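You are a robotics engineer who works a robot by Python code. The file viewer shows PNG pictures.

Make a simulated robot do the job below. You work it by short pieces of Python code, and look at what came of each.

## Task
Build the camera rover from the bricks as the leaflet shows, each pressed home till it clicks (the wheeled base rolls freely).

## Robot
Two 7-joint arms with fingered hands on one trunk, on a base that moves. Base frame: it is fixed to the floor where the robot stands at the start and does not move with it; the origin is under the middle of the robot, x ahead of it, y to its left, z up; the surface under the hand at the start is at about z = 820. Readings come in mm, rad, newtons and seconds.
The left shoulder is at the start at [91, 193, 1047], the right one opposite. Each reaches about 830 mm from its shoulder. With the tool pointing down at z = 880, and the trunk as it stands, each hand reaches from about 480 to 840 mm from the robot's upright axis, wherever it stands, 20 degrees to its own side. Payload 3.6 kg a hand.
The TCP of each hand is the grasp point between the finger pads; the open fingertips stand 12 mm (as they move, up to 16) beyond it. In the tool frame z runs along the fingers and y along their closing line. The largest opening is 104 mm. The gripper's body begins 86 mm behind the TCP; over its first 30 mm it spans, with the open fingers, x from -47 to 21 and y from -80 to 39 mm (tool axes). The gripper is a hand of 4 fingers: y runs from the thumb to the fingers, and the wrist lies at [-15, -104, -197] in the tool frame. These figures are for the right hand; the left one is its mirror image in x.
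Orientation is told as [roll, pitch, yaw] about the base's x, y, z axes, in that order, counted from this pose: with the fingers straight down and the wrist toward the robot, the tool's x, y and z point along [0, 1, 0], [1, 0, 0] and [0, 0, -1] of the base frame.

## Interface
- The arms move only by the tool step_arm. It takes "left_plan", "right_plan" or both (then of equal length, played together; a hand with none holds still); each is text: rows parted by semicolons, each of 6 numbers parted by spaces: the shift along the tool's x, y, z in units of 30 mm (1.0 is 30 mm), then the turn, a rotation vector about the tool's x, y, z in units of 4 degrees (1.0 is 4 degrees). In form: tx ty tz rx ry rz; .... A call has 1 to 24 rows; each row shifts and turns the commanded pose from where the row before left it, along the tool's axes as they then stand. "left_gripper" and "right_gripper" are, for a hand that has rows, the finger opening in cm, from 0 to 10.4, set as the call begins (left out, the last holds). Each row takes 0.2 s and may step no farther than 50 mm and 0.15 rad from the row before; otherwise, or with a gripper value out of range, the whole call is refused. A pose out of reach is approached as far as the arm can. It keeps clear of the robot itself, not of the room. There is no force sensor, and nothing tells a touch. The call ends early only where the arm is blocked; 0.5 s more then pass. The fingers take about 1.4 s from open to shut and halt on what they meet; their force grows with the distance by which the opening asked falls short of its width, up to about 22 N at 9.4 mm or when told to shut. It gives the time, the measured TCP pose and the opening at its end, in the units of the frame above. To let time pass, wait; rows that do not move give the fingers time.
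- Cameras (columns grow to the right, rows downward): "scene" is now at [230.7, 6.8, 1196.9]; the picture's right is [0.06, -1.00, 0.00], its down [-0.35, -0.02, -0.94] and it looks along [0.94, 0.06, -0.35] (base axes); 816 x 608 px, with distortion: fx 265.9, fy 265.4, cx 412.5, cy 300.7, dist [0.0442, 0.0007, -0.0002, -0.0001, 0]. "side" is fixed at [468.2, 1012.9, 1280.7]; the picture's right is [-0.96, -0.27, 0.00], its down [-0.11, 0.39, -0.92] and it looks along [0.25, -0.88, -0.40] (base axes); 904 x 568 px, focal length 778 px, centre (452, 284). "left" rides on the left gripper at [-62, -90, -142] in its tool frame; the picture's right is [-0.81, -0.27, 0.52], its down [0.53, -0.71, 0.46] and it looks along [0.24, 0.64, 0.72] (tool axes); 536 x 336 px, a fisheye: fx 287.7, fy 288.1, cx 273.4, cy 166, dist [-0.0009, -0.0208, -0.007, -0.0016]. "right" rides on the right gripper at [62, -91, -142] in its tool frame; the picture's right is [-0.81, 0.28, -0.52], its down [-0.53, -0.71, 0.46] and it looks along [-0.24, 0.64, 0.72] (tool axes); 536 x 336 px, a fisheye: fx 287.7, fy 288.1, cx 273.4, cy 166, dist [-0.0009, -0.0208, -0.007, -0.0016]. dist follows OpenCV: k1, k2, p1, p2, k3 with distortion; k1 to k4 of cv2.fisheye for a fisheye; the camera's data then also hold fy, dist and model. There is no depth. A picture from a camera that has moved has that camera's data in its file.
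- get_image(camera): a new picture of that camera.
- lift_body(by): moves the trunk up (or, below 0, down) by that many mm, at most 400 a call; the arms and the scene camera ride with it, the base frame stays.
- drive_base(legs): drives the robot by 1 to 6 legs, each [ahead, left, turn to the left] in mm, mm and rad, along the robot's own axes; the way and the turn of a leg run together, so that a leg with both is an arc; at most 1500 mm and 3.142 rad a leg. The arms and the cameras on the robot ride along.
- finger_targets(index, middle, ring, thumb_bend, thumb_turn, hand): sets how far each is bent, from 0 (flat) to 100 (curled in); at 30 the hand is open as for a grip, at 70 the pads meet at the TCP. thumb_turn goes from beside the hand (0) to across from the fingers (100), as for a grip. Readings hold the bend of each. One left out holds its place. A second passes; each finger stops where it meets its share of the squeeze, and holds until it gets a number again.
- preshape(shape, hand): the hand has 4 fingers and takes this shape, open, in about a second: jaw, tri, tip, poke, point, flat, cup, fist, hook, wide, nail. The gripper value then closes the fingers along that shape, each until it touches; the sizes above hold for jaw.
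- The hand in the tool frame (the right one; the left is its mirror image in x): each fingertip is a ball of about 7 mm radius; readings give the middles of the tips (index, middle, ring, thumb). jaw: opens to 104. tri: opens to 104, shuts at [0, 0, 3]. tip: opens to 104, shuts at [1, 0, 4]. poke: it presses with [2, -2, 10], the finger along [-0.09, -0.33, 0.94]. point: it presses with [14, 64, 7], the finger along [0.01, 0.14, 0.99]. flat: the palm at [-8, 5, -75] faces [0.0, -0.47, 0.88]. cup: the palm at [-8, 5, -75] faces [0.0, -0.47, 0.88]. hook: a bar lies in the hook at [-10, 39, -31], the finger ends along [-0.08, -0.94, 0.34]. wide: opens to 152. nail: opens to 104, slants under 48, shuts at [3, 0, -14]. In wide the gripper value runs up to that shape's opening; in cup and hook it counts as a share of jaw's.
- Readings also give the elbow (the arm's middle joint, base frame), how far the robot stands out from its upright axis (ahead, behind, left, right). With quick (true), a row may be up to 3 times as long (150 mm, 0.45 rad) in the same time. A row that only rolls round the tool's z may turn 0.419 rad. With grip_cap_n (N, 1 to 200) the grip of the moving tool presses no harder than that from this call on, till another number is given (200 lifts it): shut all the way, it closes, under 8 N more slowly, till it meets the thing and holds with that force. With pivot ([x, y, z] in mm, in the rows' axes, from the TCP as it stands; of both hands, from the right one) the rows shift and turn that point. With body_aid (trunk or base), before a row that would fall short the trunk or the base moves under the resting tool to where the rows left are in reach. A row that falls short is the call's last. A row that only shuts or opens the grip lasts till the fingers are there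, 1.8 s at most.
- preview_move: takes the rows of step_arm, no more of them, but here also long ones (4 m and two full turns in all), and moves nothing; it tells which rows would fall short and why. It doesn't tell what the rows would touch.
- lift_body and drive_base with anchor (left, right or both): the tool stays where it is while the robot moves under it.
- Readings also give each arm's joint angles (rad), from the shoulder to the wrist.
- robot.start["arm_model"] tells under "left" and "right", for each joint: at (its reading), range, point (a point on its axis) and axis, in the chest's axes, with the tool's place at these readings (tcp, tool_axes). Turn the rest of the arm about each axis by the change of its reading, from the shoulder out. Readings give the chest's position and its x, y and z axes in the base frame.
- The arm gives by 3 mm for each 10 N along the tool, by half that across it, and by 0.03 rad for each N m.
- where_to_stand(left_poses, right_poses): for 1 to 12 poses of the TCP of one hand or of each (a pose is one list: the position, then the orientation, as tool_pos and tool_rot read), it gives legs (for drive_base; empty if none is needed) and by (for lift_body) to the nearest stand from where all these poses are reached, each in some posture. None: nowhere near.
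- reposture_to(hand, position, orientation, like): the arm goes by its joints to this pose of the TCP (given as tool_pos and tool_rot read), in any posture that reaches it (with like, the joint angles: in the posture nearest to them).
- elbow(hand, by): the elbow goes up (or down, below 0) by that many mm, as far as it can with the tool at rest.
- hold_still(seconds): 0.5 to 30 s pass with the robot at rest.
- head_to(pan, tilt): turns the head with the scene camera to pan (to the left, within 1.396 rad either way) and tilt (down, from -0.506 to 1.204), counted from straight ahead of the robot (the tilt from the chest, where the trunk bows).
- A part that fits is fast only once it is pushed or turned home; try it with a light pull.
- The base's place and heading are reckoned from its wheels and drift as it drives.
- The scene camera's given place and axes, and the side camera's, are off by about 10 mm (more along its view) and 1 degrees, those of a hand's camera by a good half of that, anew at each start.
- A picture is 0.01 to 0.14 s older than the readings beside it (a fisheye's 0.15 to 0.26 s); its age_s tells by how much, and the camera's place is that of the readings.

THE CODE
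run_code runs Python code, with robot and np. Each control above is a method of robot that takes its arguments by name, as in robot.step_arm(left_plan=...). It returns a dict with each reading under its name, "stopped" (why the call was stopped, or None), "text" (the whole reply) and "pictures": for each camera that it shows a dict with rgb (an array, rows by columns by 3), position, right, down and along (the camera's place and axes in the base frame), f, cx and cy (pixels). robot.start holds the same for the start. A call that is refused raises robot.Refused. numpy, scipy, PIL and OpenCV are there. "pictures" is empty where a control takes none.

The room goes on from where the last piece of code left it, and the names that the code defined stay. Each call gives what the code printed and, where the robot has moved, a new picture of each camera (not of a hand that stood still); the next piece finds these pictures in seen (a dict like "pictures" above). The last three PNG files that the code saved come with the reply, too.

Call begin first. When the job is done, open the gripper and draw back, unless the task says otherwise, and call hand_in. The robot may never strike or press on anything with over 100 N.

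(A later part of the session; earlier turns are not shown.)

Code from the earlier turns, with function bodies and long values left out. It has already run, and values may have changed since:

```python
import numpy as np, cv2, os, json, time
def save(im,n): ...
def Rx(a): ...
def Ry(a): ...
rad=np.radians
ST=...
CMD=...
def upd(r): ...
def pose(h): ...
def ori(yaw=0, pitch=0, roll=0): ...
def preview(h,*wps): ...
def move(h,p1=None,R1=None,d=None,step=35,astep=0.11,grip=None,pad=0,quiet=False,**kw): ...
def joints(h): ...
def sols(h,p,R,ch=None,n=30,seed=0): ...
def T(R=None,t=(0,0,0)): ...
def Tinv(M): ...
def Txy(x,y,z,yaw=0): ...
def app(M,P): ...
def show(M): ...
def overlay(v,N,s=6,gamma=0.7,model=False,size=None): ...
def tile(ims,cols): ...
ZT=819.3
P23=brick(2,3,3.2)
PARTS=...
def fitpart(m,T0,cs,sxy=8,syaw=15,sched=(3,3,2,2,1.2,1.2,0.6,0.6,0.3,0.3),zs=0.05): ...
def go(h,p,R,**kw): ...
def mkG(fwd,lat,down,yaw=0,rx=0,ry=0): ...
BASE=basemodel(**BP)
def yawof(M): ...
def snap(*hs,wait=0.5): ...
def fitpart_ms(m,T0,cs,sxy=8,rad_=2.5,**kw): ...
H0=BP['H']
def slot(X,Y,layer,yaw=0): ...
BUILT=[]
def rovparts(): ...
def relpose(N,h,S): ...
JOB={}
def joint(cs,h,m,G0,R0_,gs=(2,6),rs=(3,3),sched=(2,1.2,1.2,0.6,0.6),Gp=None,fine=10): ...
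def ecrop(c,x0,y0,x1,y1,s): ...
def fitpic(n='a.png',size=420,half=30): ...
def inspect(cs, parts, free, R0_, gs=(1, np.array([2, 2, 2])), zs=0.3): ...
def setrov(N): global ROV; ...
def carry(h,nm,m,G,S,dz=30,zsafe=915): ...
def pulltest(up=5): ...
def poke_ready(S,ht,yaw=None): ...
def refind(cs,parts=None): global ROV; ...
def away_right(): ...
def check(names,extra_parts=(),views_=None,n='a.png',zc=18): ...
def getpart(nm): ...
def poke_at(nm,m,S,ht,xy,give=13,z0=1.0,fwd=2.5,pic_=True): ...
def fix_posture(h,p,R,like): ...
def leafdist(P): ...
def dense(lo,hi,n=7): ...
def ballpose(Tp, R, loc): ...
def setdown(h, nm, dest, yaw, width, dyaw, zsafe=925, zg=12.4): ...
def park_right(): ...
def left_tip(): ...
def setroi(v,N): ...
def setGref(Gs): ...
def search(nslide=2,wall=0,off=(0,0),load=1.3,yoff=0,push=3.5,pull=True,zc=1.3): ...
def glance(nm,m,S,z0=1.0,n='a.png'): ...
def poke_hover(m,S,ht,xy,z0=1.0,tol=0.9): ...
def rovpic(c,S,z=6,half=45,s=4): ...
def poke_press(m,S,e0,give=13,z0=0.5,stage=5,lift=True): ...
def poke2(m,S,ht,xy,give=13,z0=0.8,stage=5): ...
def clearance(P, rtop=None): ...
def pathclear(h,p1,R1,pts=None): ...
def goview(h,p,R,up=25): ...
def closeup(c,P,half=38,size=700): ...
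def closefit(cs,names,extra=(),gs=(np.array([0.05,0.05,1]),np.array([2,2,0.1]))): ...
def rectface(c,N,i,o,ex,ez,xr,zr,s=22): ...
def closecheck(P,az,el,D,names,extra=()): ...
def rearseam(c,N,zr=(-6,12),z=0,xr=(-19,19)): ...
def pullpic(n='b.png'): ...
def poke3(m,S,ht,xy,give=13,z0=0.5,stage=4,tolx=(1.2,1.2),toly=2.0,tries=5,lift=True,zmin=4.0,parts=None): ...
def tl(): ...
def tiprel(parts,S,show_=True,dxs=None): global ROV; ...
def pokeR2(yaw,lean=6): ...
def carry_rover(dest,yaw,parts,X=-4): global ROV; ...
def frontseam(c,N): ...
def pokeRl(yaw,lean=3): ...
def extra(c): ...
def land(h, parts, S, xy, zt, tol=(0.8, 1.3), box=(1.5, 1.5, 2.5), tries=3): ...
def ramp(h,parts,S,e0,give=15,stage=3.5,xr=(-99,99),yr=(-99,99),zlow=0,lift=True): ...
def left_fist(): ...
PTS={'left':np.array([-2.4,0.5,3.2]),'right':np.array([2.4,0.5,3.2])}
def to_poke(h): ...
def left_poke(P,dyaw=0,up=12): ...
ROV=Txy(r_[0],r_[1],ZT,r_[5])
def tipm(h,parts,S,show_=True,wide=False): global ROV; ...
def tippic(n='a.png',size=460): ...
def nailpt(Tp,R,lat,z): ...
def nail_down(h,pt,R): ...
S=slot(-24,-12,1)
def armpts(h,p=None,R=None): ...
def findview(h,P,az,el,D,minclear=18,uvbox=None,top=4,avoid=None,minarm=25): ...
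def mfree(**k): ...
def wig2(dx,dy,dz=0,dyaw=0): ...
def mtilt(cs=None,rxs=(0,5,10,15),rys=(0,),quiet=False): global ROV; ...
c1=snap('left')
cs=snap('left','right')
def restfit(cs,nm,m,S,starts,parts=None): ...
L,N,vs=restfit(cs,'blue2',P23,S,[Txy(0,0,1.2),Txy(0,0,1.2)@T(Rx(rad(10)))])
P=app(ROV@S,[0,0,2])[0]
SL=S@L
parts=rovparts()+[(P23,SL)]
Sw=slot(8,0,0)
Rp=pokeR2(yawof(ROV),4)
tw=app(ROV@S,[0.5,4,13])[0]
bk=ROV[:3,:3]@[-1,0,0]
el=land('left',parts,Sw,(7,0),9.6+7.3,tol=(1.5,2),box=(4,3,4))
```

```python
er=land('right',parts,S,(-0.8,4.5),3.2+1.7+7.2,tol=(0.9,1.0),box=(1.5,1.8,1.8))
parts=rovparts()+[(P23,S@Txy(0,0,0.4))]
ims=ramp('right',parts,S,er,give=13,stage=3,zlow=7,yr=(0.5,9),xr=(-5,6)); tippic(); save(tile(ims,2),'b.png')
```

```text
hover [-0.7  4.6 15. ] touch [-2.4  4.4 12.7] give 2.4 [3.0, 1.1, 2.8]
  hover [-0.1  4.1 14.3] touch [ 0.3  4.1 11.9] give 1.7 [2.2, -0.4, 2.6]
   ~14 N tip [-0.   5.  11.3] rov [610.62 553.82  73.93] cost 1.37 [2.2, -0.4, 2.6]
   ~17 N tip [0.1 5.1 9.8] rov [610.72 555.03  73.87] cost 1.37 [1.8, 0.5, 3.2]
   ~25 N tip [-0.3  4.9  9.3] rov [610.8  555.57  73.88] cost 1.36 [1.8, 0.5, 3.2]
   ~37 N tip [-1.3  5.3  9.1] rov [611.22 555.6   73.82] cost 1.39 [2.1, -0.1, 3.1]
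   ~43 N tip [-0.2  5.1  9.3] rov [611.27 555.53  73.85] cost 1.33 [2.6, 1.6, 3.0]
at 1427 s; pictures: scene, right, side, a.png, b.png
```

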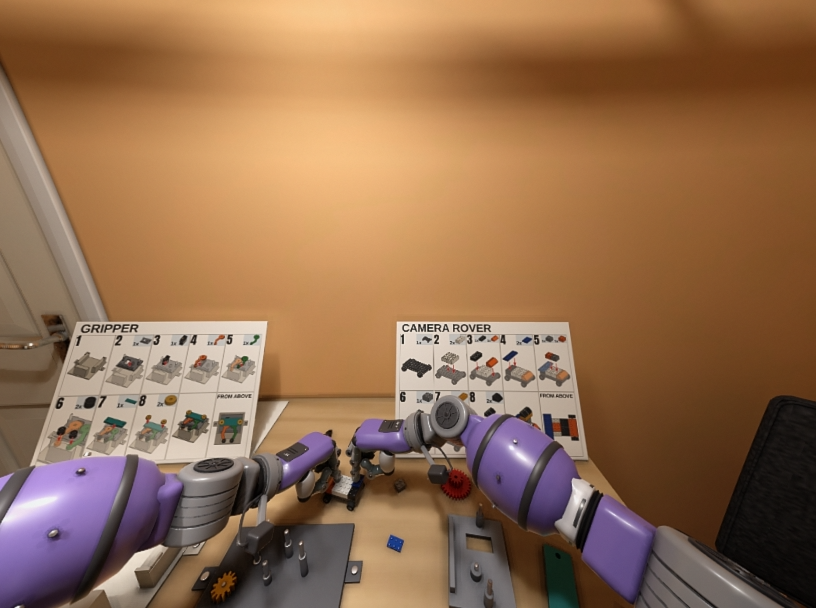

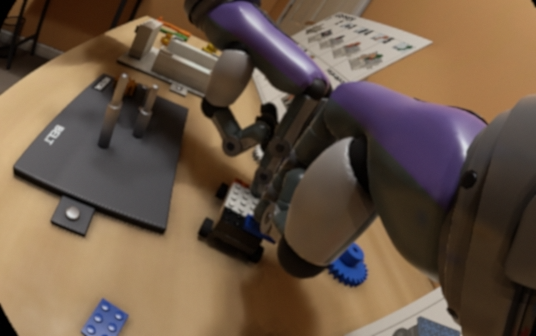

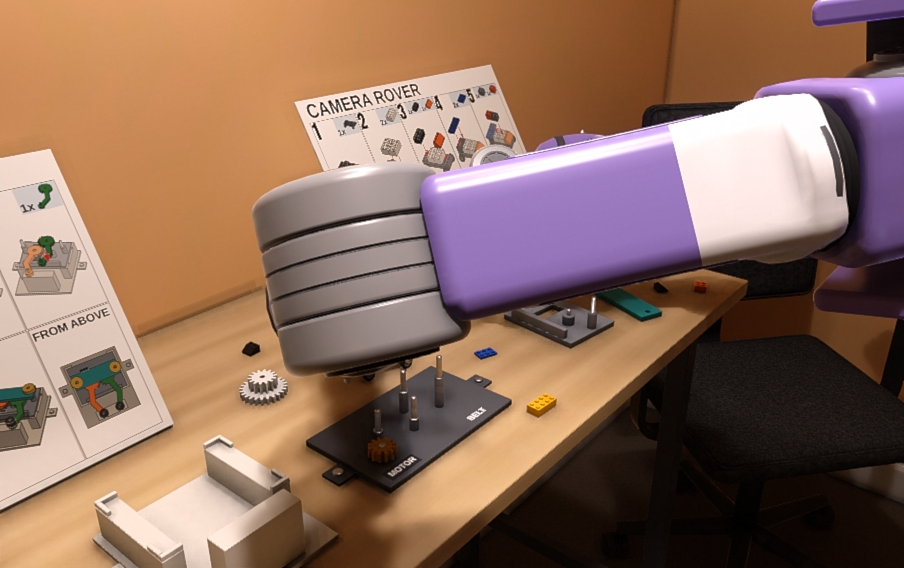

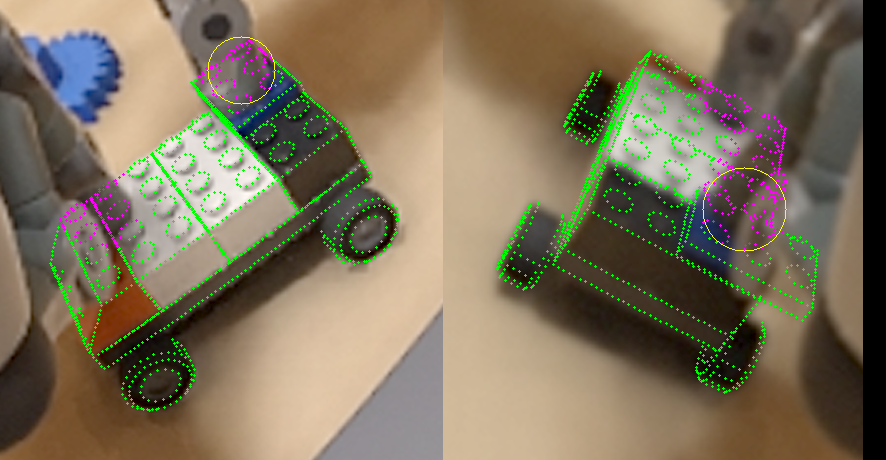

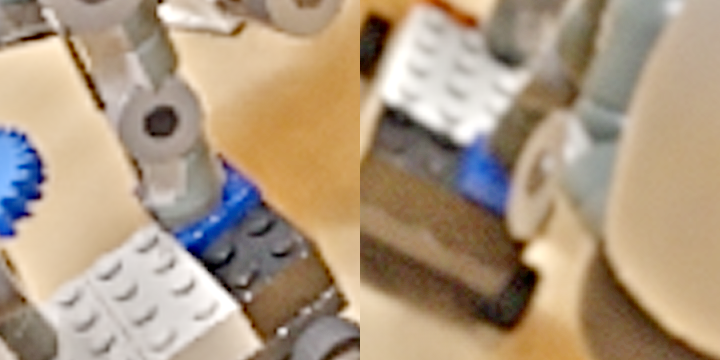

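```python
def hands_up():
    move('right',d=[0,0,35],step=8,quiet=True); move('left',d=[0,0,7],step=1.5,quiet=True); move('left',d=[0,10,35],step=8,quiet=True)
    go('right',[570,400,965],ori(55,-20),quiet=True); park_right(); left_fist()
hands_up()
c,N,vs=closecheck(app(ROV,[-32,0,H0+8])[0],55,42,120,['blue2','black24'],[('blue2',P23,S)])
def facepic2(c,N,o,ex,xr,zr,s=16,g=0.6):
    im,xs,zs=rectface(c,N,0,o,ex,[0,0,1],xr,zr,s); return (255*np.clip(im/np.percentile(im,97),0,1)**g).astype(np.uint8)
save(tile([facepic2(c,N,[-31.9,0,H0],[0,-1,0],(-27,27),(-5,17)),closeup(c,app(ROV,[-22,0,H0+6])[0],32,640)],2),'a.png')
```

```text
blue2 [ 0.04 -0.01  0.89  0.16  7.97 -0.01] sd [0.05 0.03 0.05 0.18 0.21 0.09]
black24 [ 0.01  0.11 -0.05  0.29  0.23 -0.07] sd [0.05 0.04 0.07 0.19 0.34 0.09]
at 1443 s; pictures: scene, right, left, side, a.png
```

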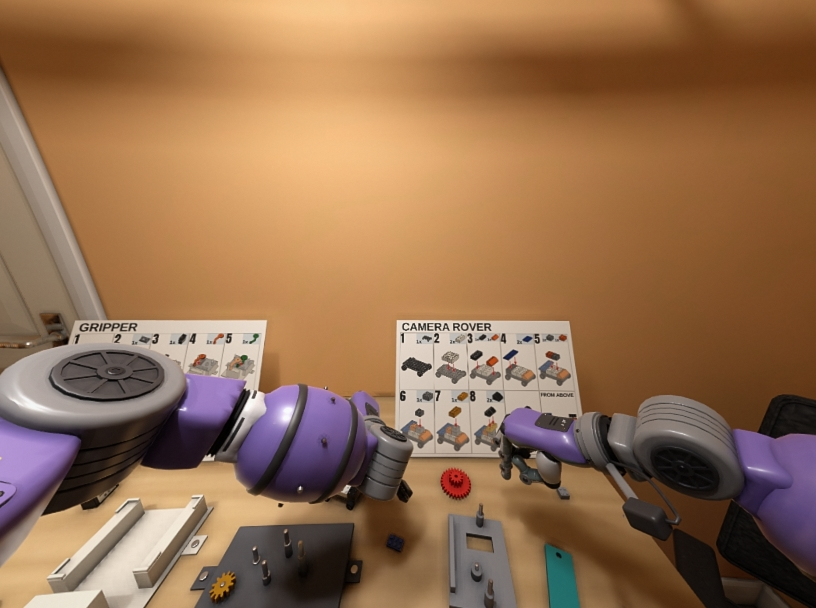

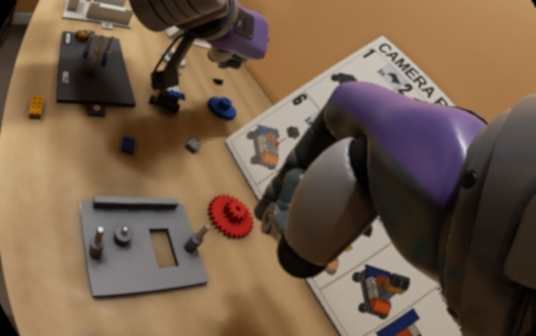

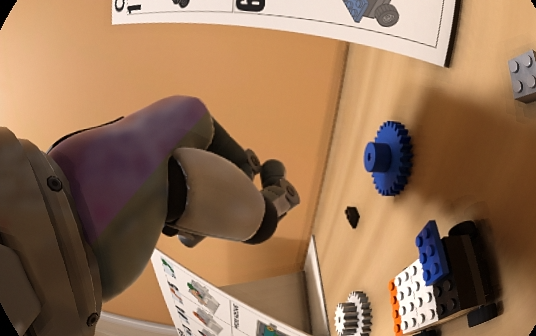

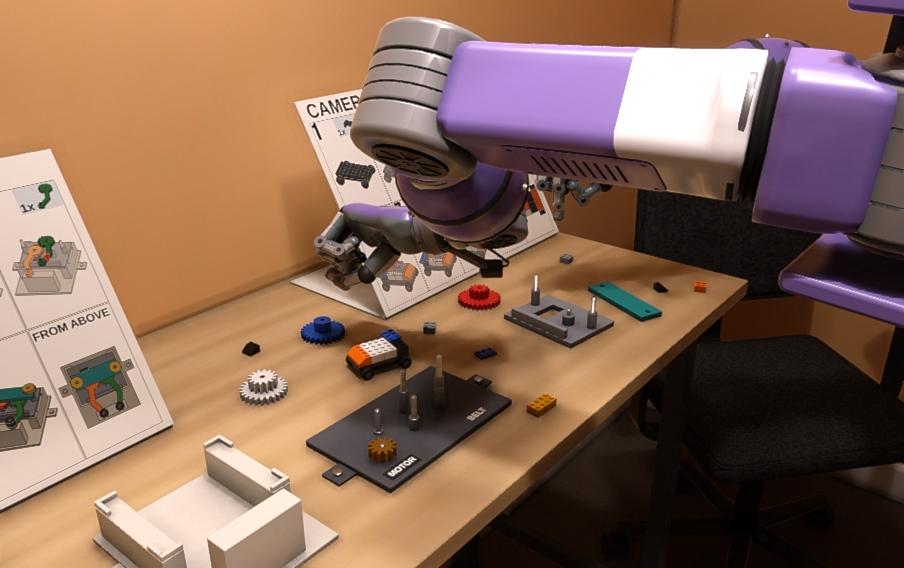

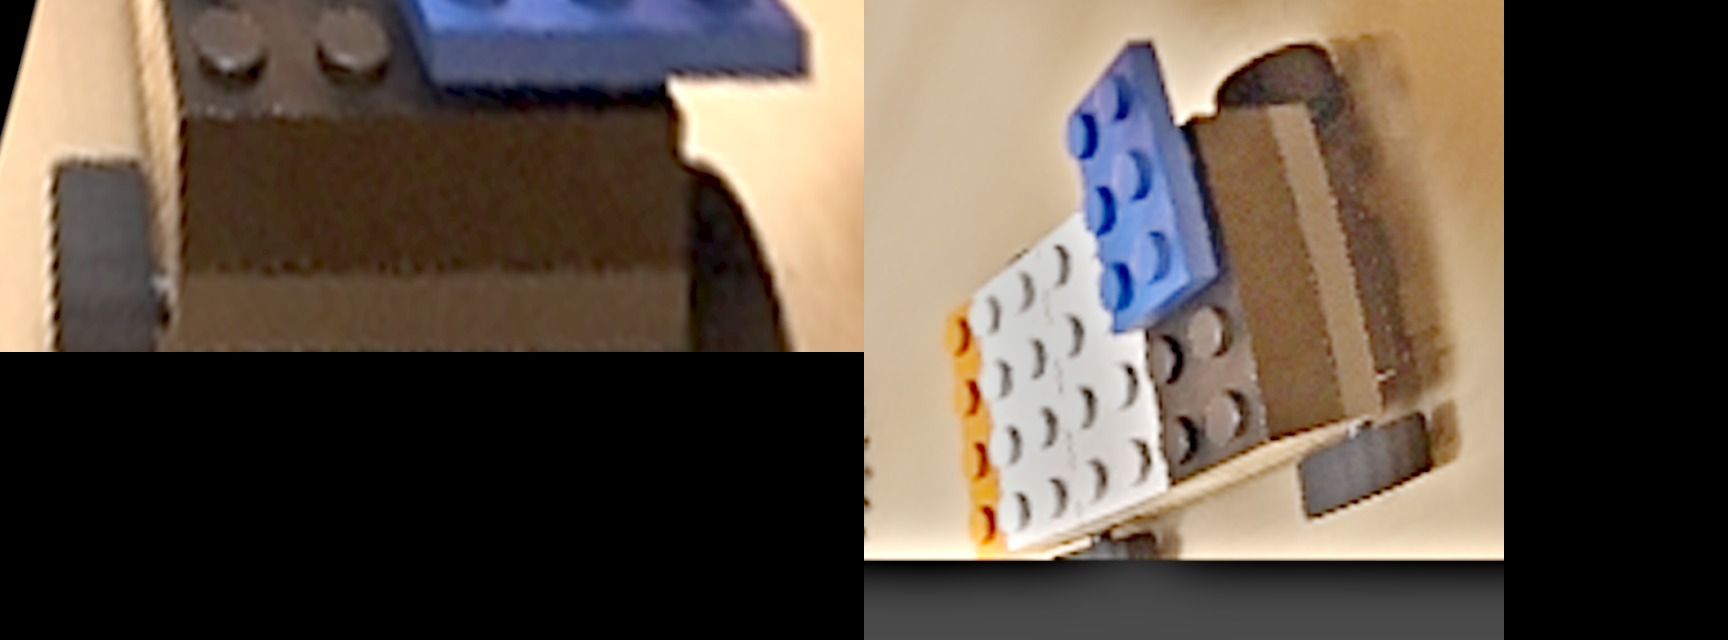

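```python
setrov(N); L0=N['blue2']['T'].copy()
L,N,vs=restfit([c],'blue2',P23,S,[L0,Txy(0.7,0,0)@L0,Txy(-0.7,0,0)@L0])
p,R,info=findview('left',app(ROV,[-24,0,H0+8])[0],0,48,135)[0]; print(info); c2=goview('left',p,R)
L,N,vs=restfit([c,c2],'blue2',P23,S,[L])
save(tile([closeup(c2,app(ROV@S,[0,5,2])[0],25,600),overlay(vs[1],N,size=700)],2),'a.png')
```

```text
blue2 [ 1.45 -0.54 -0.75 -0.33 -0.49 -0.4 ] sd [0.27 0.1  0.14 0.22 0.24 0.32]
blue2 [ 0.82 -0.57 -0.88 -0.32 -0.52 -0.39] sd [0.27 0.1  0.14 0.22 0.24 0.32]
blue2 [ 2.14 -0.54 -0.65 -0.28 -0.49 -0.36] sd [0.27 0.1  0.14 0.22 0.24 0.33]
[(1.209, [1.37, -0.55, -0.05, -0.17, 7.48, -0.38]), (1.209, [1.37, -0.55, -0.05, -0.22, 7.48, -0.42]), (1.212, [1.42, -0.58, -0.09, -0.2, 7.45, -0.4])]
{'clear': 35, 'hand': 149, 'ypr': (-54, -22, 40), 'uv': [458.0, 268.0], 'mg': 0.34, 'arm': 78, 'p': [695.0, 524.0, 914.0]}
blue2 [-1.46  0.45  0.76  0.33  0.55  0.13] sd [0.06 0.04 0.05 0.15 0.19 0.19]
[(1.256, [0.02, -0.08, 0.89, 0.17, 8.03, -0.25])]
at 1446 s; pictures: scene, left, side, a.png
```

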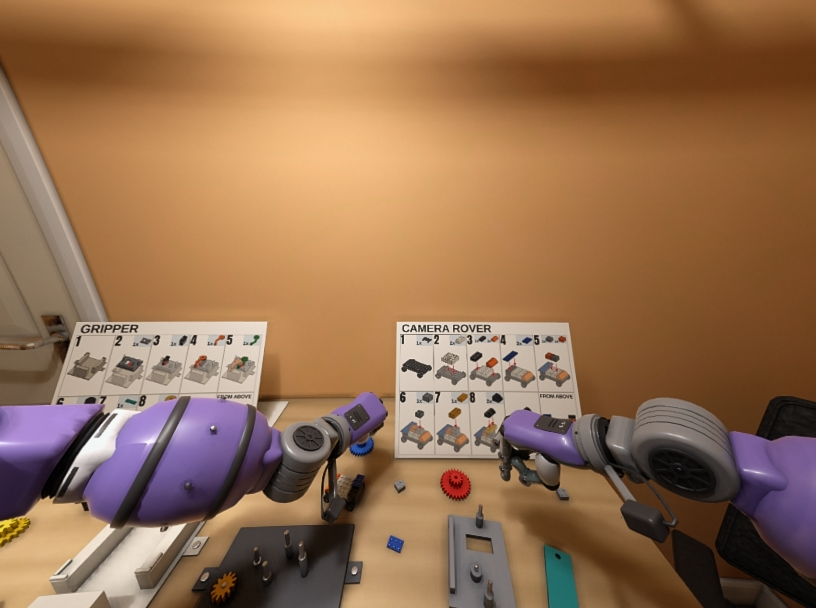

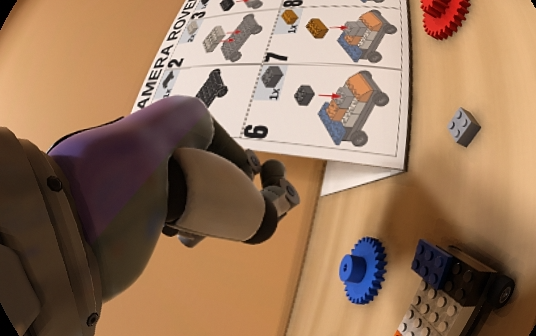

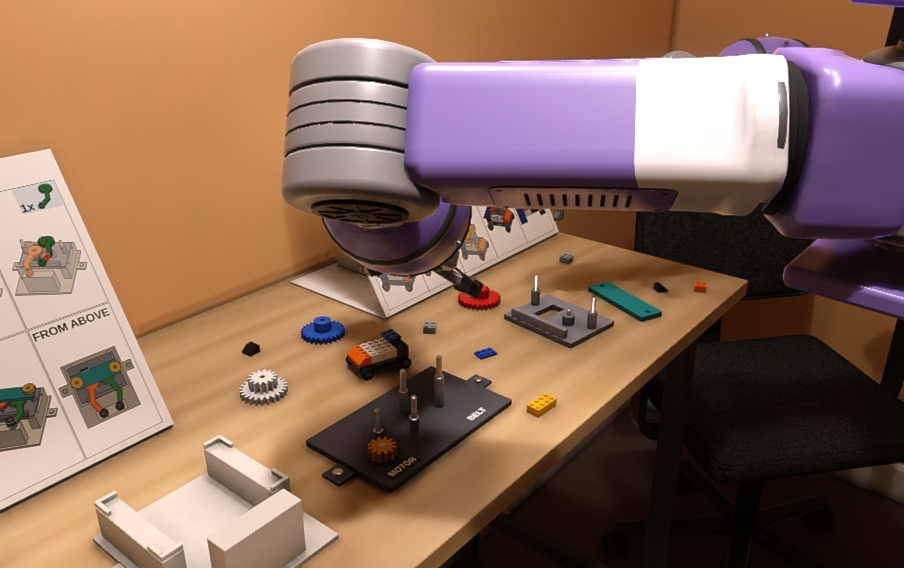

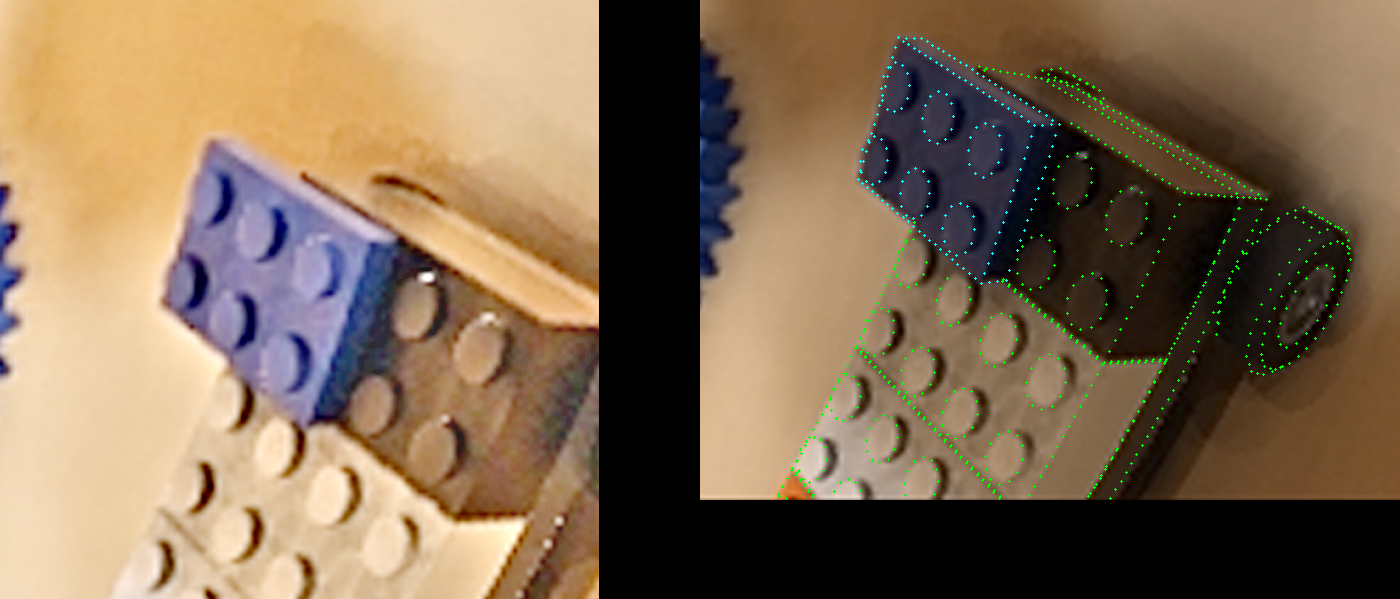

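```python
def ramp(h,parts,S,e0,give=15,stage=3.5,xr=(-99,99),yr=(-99,99),zlow=0,lift=True,back=0):
    tot=0
    for k in range(9):
        cur=(pose(h)[0]-CMD[h][0])[2]-e0
        if cur>give-1 and k: break
        dz=min(max(give-cur,0),stage); tot+=back*dz
        move(h,d=np.array([0,0,-dz])-back*dz*ROV[:3,0],step=1.5,quiet=True); t,cs,N,vs=tipm(h,parts,S,False); cur=(pose(h)[0]-CMD[h][0])[2]-e0
        print('   ~%d N tip'%(cur/0.3),t.round(1),'rov',show(ROV)[[0,1,5]],'cost',round(vs[0].cost,2),ST[h+'_fingertips'][0])
        if t[2]<zlow or not xr[0]<t[0]<xr[1] or not yr[0]<t[1]<yr[1]: print('   backing off'); break
    ims=[rovpic(c,S) for c in cs]
    if lift: move(h,d=np.array([0,0,max(cur,0)+1])+tot*ROV[:3,0],step=2,quiet=True); move(h,d=[0,0,6],step=5,quiet=True)
    return ims
def hold_and_ready(S,xy,ht,parts,lean=1,Xh=15):
    global Rp
    Sw=slot(Xh,0,0)
    if ST['right_shape']!='poke': go('right',[590,430,950],ori(65,-20),quiet=True); to_poke('right')
    left_poke(app(ROV@Sw,[-1,0,17])[0],dyaw=-15)
    Rp=pokeR2(yawof(ROV),lean); tw=app(ROV@S,[xy[0],xy[1],ht+9])[0]; bk=ROV[:3,:3]@[-1,0,0]
    go('right',tw+bk*110+[-10,0,75],ori(65,-20),quiet=True)
    go('right',tw+bk*30+[0,0,35]-Rp@PTS['right'],Rp,quiet=True); go('right',tw+bk*3+[0,0,12]-Rp@PTS['right'],Rp,step=10,quiet=True)
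    el=land('left',parts,Sw,(0.5,0),9.6+7.0,tol=(1.5,2),box=(4,3,4))
    ramp('left',parts,Sw,el,give=5,stage=5,lift=False,zlow=13)
    return tipm('right',parts,S)[0]
SL=S@L; parts=rovparts()+[(P23,SL)]
hold_and_ready(S,(-3.5,4),3.2,parts)
er=land('right',parts,S,(-3.5,4),3.2+1.5+7.2,tol=(0.9,1.0),box=(1.5,1.5,1.8)); tippic()
```

```text
left [-2.6  0.5  2.9] [ -7.2  -3.3 -40.9] [71.0, 93.0, 95.0, 100.0, 100.0]
  hover [ 1.1 -0.  19.9] touch [ 0.4  0.5 17. ] give 0.6 [-2.5, -1.0, 2.4]
   ~11 N tip [ 1.1  0.3 15.9] rov [611.66 552.55  72.16] cost 1.36 [-1.6, 3.6, 4.0]
   ~17 N tip [ 1.2 -0.4 15.9] rov [611.51 552.18  72.24] cost 1.34 [-2.9, 1.7, 2.5]
   tip [-2.7  9.5 25.2] rov [611.6  552.64  72.19] give -0.2 cost [1.33, 0.93] [2.1, 1.3, 2.2]
  hover [-4.3  3.4 14.7] touch [-3.7  4.2 12.6] give 2.7 [2.1, 1.3, 2.2]
at 1470 s; pictures: scene, right, left, side, a.png
```

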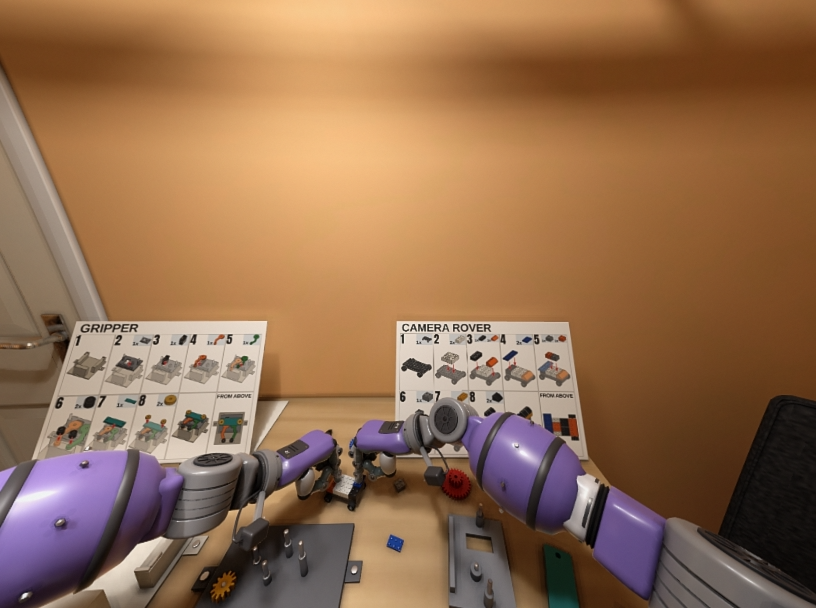

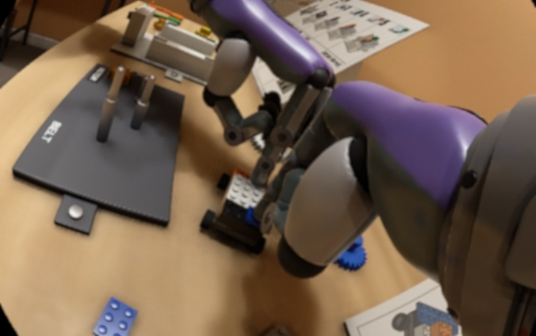

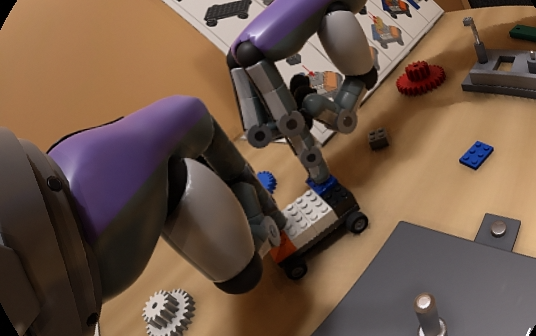

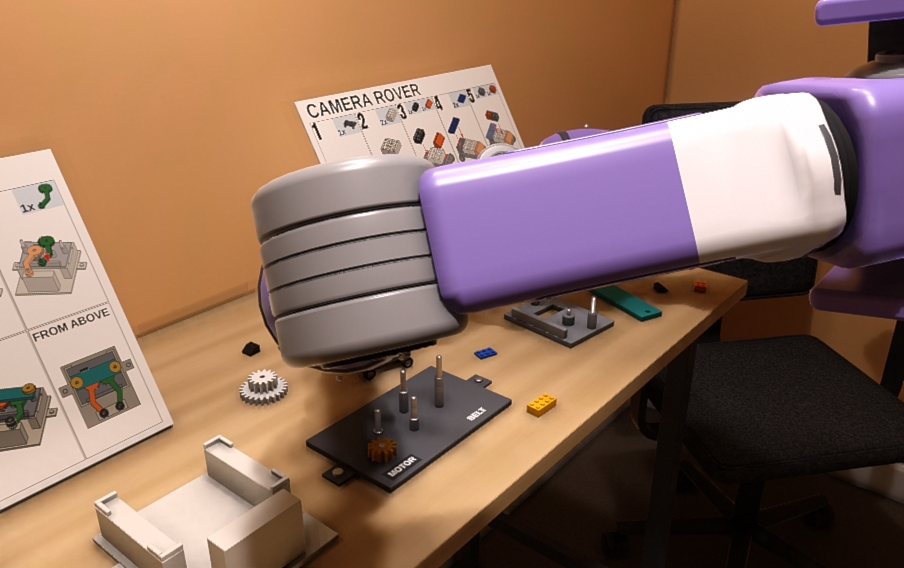

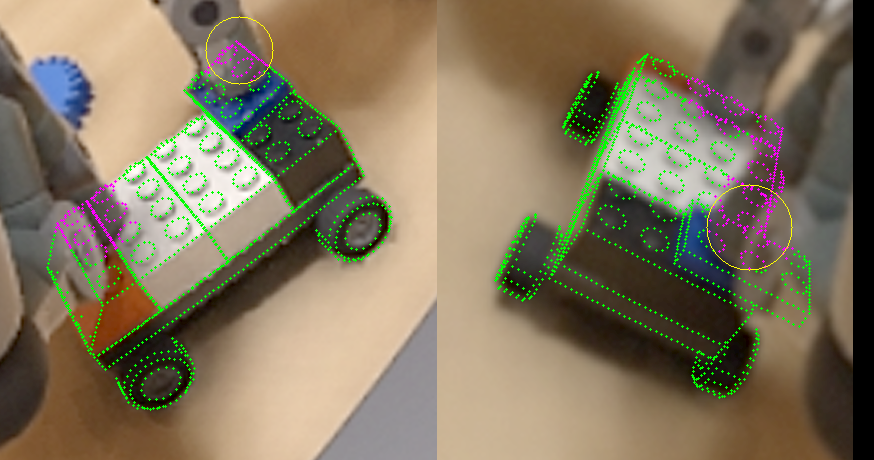

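```python
parts=rovparts()+[(P23,S@Txy(0,0,0.4))]
ims=ramp('right',parts,S,er,give=13,stage=3.5,zlow=7,yr=(0.5,9),xr=(-8,4),back=0.15); save(tile(ims,2),'b.png')
hands_up()
def rearcheck(names,extra):
    c,N,vs=closecheck(app(ROV,[-30,0,H0+8])[0],yawof(ROV)-22,42,122,names,extra); setrov(N)
    save(tile([facepic2(c,N,[-31.9,0,H0],[0,-1,0],(-27,27),(-5,17)),closeup(c,app(ROV,[-22,0,H0+6])[0],32,560)],2),'a.png'); return c,N
c,N=rearcheck(['blue2'],[('blue2',P23,S)])
```

```text
~15 N tip [-3.2  3.8 12. ] rov [611.08 551.76  72.09] cost 1.36 [2.5, 0.3, 2.6]
   ~28 N tip [-4.4  3.7 11.9] rov [611.29 551.39  72.08] cost 1.35 [1.9, 1.0, 2.6]
   ~36 N tip [-4.8  3.8 10.8] rov [610.86 552.1   72.14] cost 1.37 [2.0, -0.4, 2.8]
   ~45 N tip [-5.4  3.9 11.4] rov [610.84 552.34  72.22] cost 1.35 [1.9, 0.7, 2.7]
blue2 [ 0.03 -0.01 -0.12 -0.08  1.38 -0.  ] sd [0.05 0.03 0.05 0.19 0.23 0.1 ]
at 1495 s; pictures: scene, right, left, side, b.png, a.png
```

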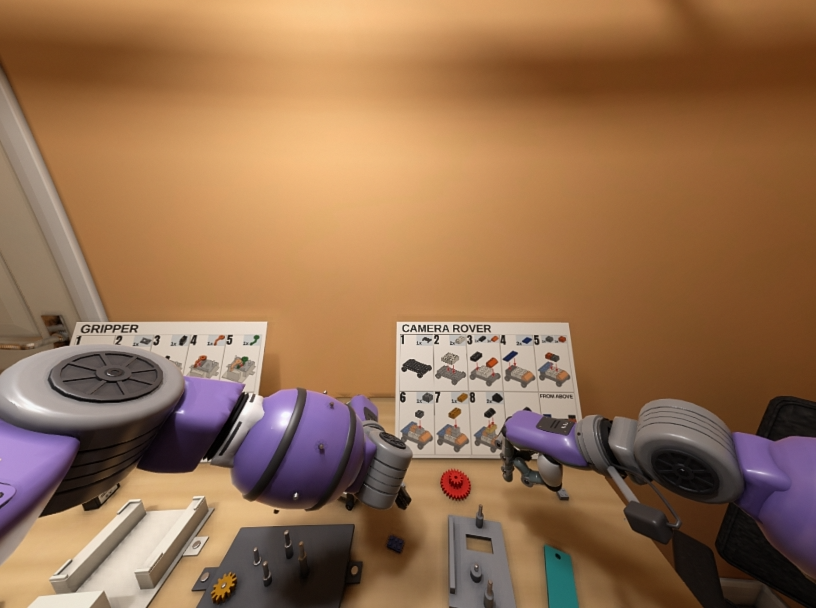

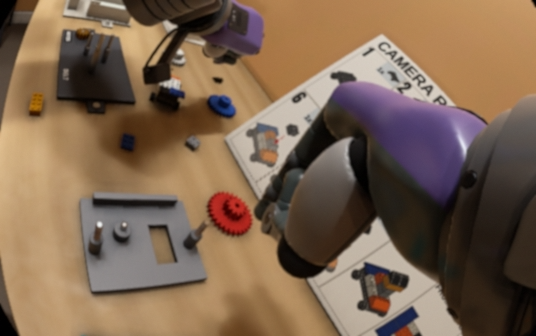

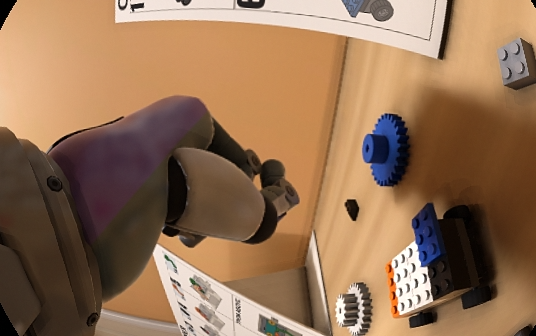

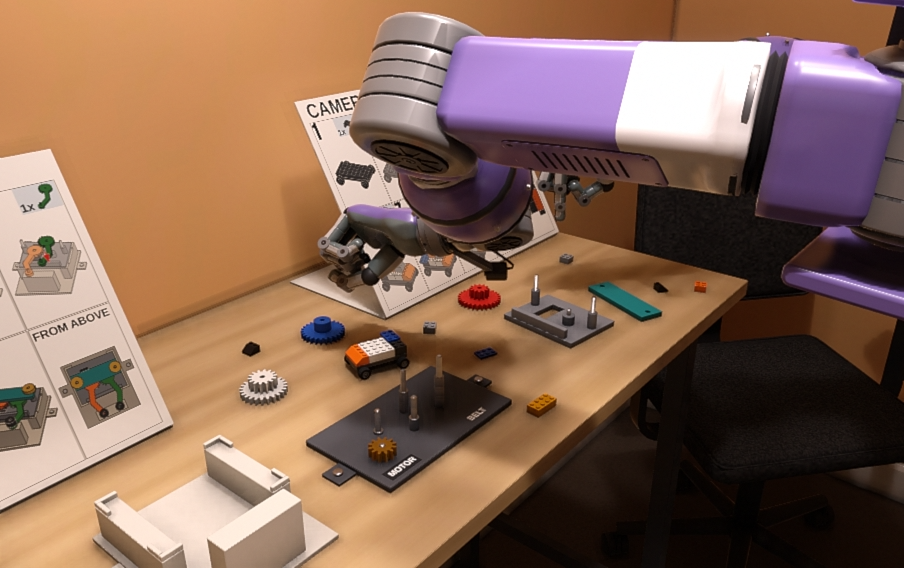

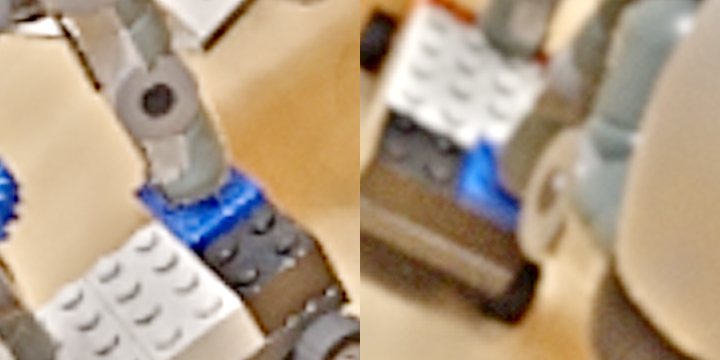

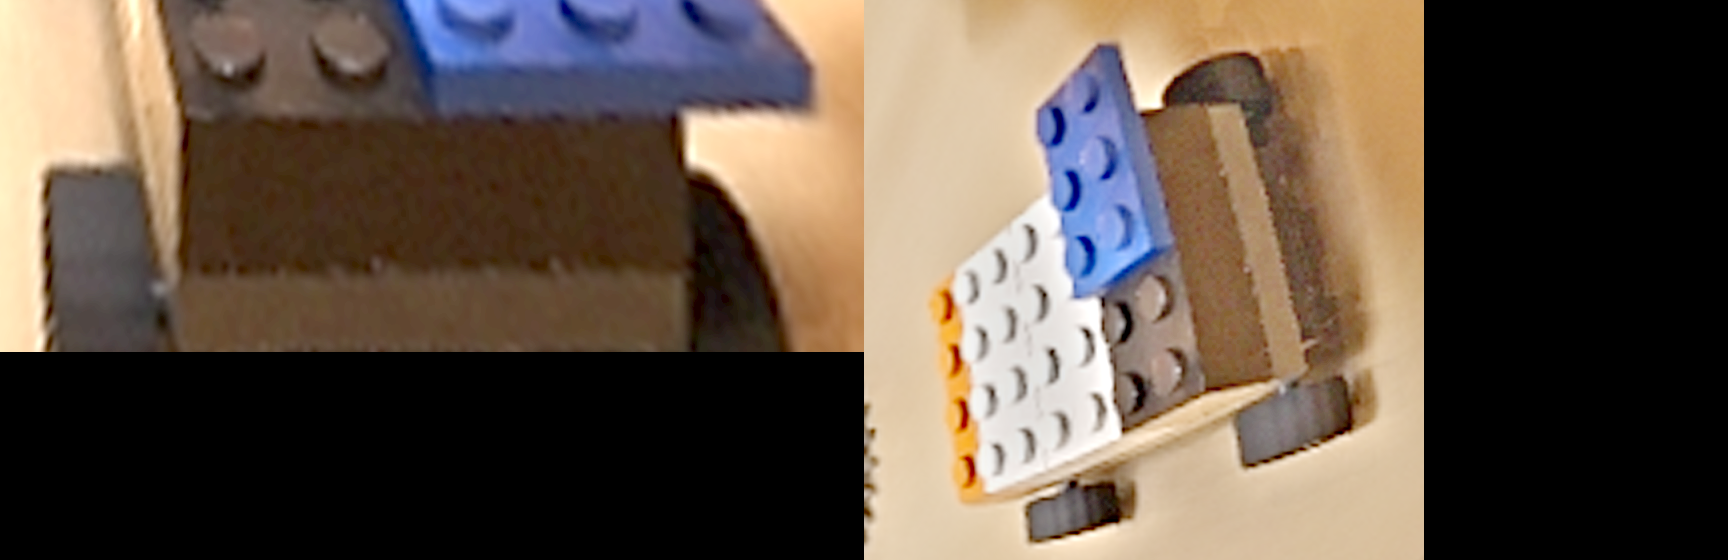

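```python
BUILT.append(('blue2',P23,S))
move('left',d=[0,0,30],quiet=True); go('left',[600,680,960],ori(-15,-15),quiet=True,astep=0.09)
m,Tp=PARTS['blue1']; R=ori(-19)
print(preview('right',([540,400,940],ori(10,-5)),([534,453,880],R),([534,453,812],R)))
print([(round(x[0],2),x[1].round(1)) for x in sols('right',[534,453,812],R,n=10)[:2]])
```

```text
every row is in reach
right fingertips at the last pose, as now bent (base frame): [[670.0, 209.0, 808.0], [660.0, 203.0, 858.0], [647.0, 193.0, 866.0], [671.0, 214.0, 852.0]]
[(np.float64(0.54), array([ 1.9,  0.2, -2. ,  1.7,  0.8, -1.5,  2.1])), (np.float64(0.02), array([ 1.4,  0.2, -1.4,  1.7, -2.8,  1.8, -1.5]))]
at 1499 s; pictures: scene, left, side
```

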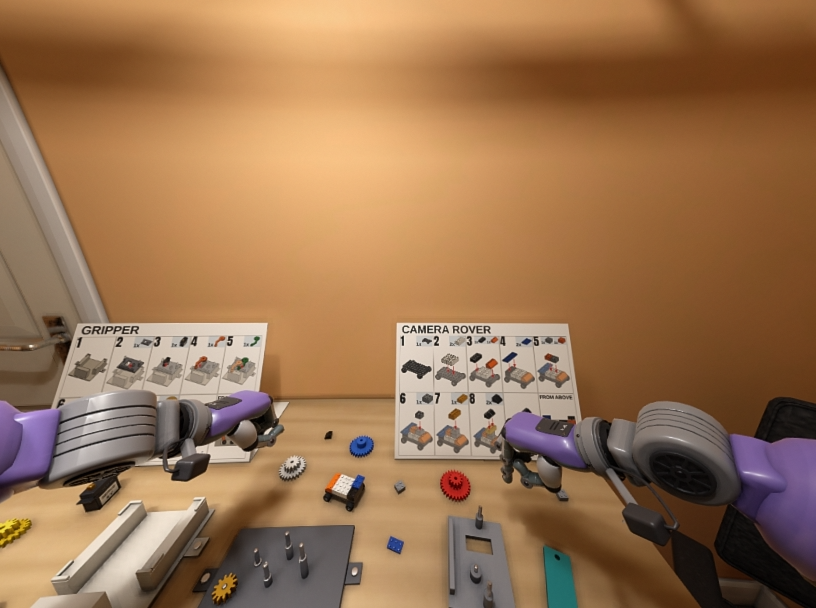

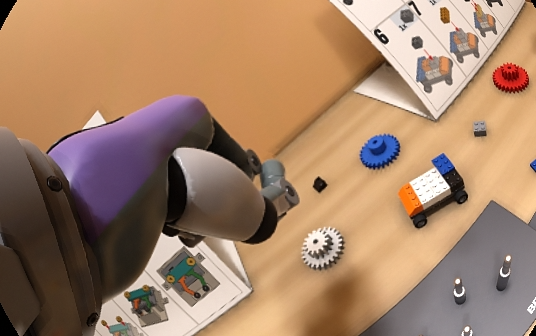

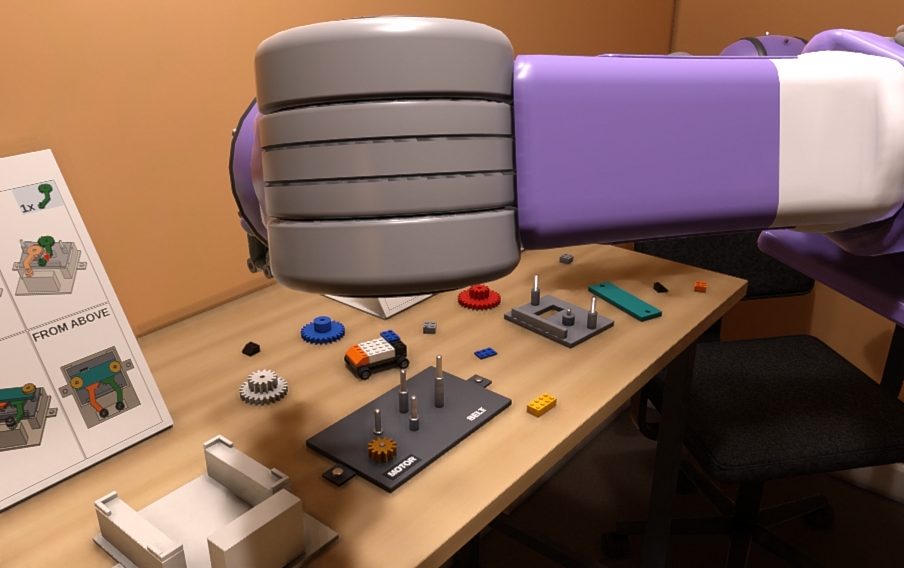

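```python
h='right'
go(h,[545,380,945],ori(10,-5),quiet=True); upd(robot.preshape(shape='tip',hand=h)); upd(robot.preshape(shape='nail',hand=h))
go(h,[534,453,925],R,grip=26,pad=3,grip_cap_n=12,quiet=True); go(h,[534,453,872],R,step=15,quiet=True); joints(h); obs=[]
cs=snap(h); N,vs,cost=fitpart_ms(m,Tp,cs); Tp=N['o']['T']; print(show(Tp),cost); obs.append(Tp); ims=[overlay(vs[0],N,size=300)]
R=ori(yawof(Tp)); e=pose(h)[0]-CMD[h][0]; e[2]=0
go(h,nailpt(Tp,R,-6,ZT+22)-e,R,step=15,quiet=True); cs=snap(h); N,vs,cost=fitpart_ms(m,Tp,cs); print(show(N['o']['T']),cost); obs.append(N['o']['T']); ims+=[overlay(vs[0],N,size=300)]
print(ST['right_opening']); save(tile(ims,2),'a.png')
```

```text
right [ 1.545  0.23  -1.384  1.813  0.454 -1.85   1.676] elbow [ 380.  191. 1033.]
[534.08 449.99 819.3   -0.     0.   -19.69] 0.7167398929595947
[533.16 449.61 819.29  -0.     0.   -20.19] 0.8519311547279358
25.8
at 1508 s; pictures: scene, right, side, a.png
```

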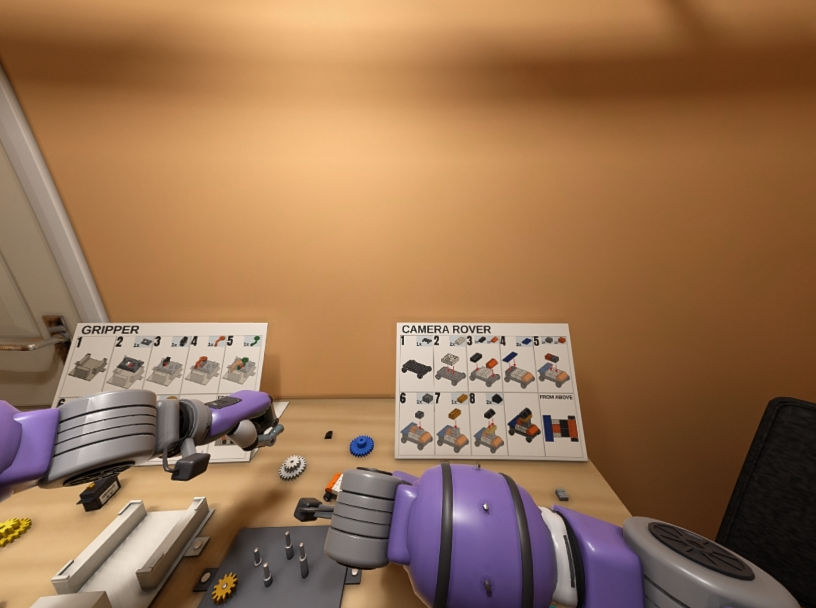

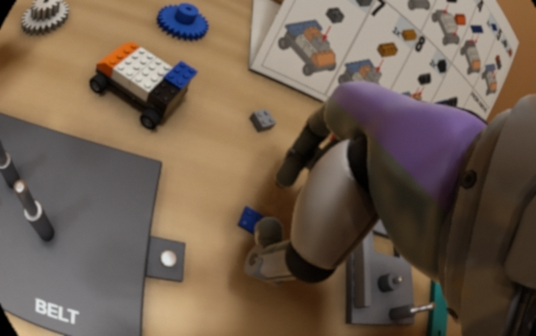

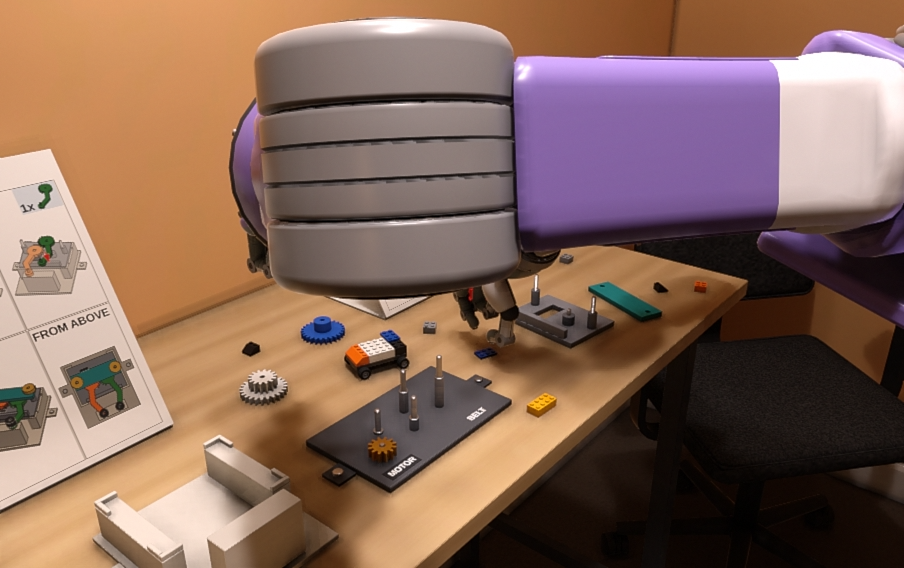

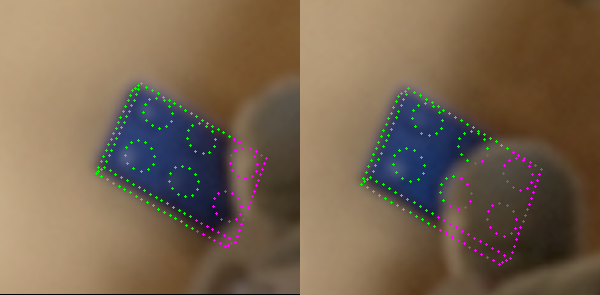

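```python
Tp=Txy(533.6,449.8,ZT,-19.9); R=ori(-19.9)
nail_down(h,nailpt(Tp,R,-5.7,ZT-6.5),R); c0=snap(h,wait=0)
move(h,grip=0,pad=6,grip_cap_n=5,quiet=True); c1=snap(h); print(ST['right_opening'],ST['right_fingertips'])
move(h,d=[0,0,24],step=8,pad=1); c2=snap(h); print(ST['right_opening'],ST['right_fingertips'])
save(tile([ecrop(c[0],215,160,335,280,3) for c in(c0,c1,c2)],3),'b.png')
assert 8<ST['right_opening']<15
S=slot(-24,12,1); G=mkG(0.3,-3.8,-4,0)
carry('right','blue1',P23,G,S,dz=28); print(ST['right_opening'])
Tt=ROV@S@Tinv(G); av=np.vstack([armpts('right'),armpts('right',Tt[:3,3],Tt[:3,:3])]); P=app(ROV@S,[0,0,0])[0]
for az,el,D in[(-18,40,180),(-25,40,190),(-18,40,200),(-30,40,190),(-25,36,205),(-35,40,180),(-25,42,210)]:
    r=findview('left',P,az,el,D,avoid=av); print(az,el,D,r[0][2] if r else None)
```

```text
[(-5.9, -1.4), (-7.9, -1.4), (-7.9, 0.6), (-6.3, 4.2)] xy err [ 0.5 -0. ] [1.6, 20.6, -14.0] [3.8, -21.4, -16.3]
12.1 [[3.0, 12.3, -13.2], [-9.5, -3.1, -56.9], [-25.0, -5.6, -64.8], [2.6, -13.7, -14.8]]
right [535.1 453.4 832.7] [  0.3   0.1 -19.6] err [-3.2  3.8 -1. ] [0.31 0.01 0.3 ] open 10.9 stop None t 1519.9
10.9 [[3.0, 12.3, -13.2], [-9.5, -3.1, -56.9], [-25.0, -5.6, -64.8], [2.6, -13.7, -14.8]]
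right [ 1.677  0.204 -1.36   1.293  1.316 -0.955 -0.215] elbow [ 399.  201. 1066.]
10.9
-18 40 180 {'clear': 19, 'hand': 26, 'ypr': (2, -34, -2), 'uv': [462.0, 210.0], 'mg': 0.49, 'arm': 63, 'p': [620.0, 644.0, 891.0]}
-25 40 190 {'clear': 21, 'hand': 28, 'ypr': (-14, -28, 10), 'uv': [459.0, 161.0], 'mg': 0.51, 'arm': 84, 'p': [623.0, 649.0, 894.0]}
-18 40 200 {'clear': 25, 'hand': 42, 'ypr': (2, -28, 4), 'uv': [468.0, 164.0], 'mg': 0.39, 'arm': 90, 'p': [594.0, 663.0, 893.0]}
-30 40 190 {'clear': 21, 'hand': 35, 'ypr': (-14, -16, 22), 'uv': [467.0, 60.0], 'mg': 0.46, 'arm': 92, 'p': [612.0, 691.0, 886.0]}
-25 36 205 {'clear': 27, 'hand': 34, 'ypr': (-6, -40, -2), 'uv': [467.0, 217.0], 'mg': 0.46, 'arm': 79, 'p': [615.0, 648.0, 912.0]}
-35 40 180 {'clear': 19, 'hand': 29, 'ypr': (-14, -34, -2), 'uv': [465.0, 208.0], 'mg': 0.67, 'arm': 61, 'p': [650.0, 634.0, 891.0]}
-25 42 210 {'clear': 35, 'hand': 42, 'ypr': (-6, -28, 4), 'uv': [469.0, 176.0], 'mg': 0.43, 'arm': 101, 'p': [607.0, 661.0, 905.0]}
at 1527 s; pictures: scene, right, side, b.png
```

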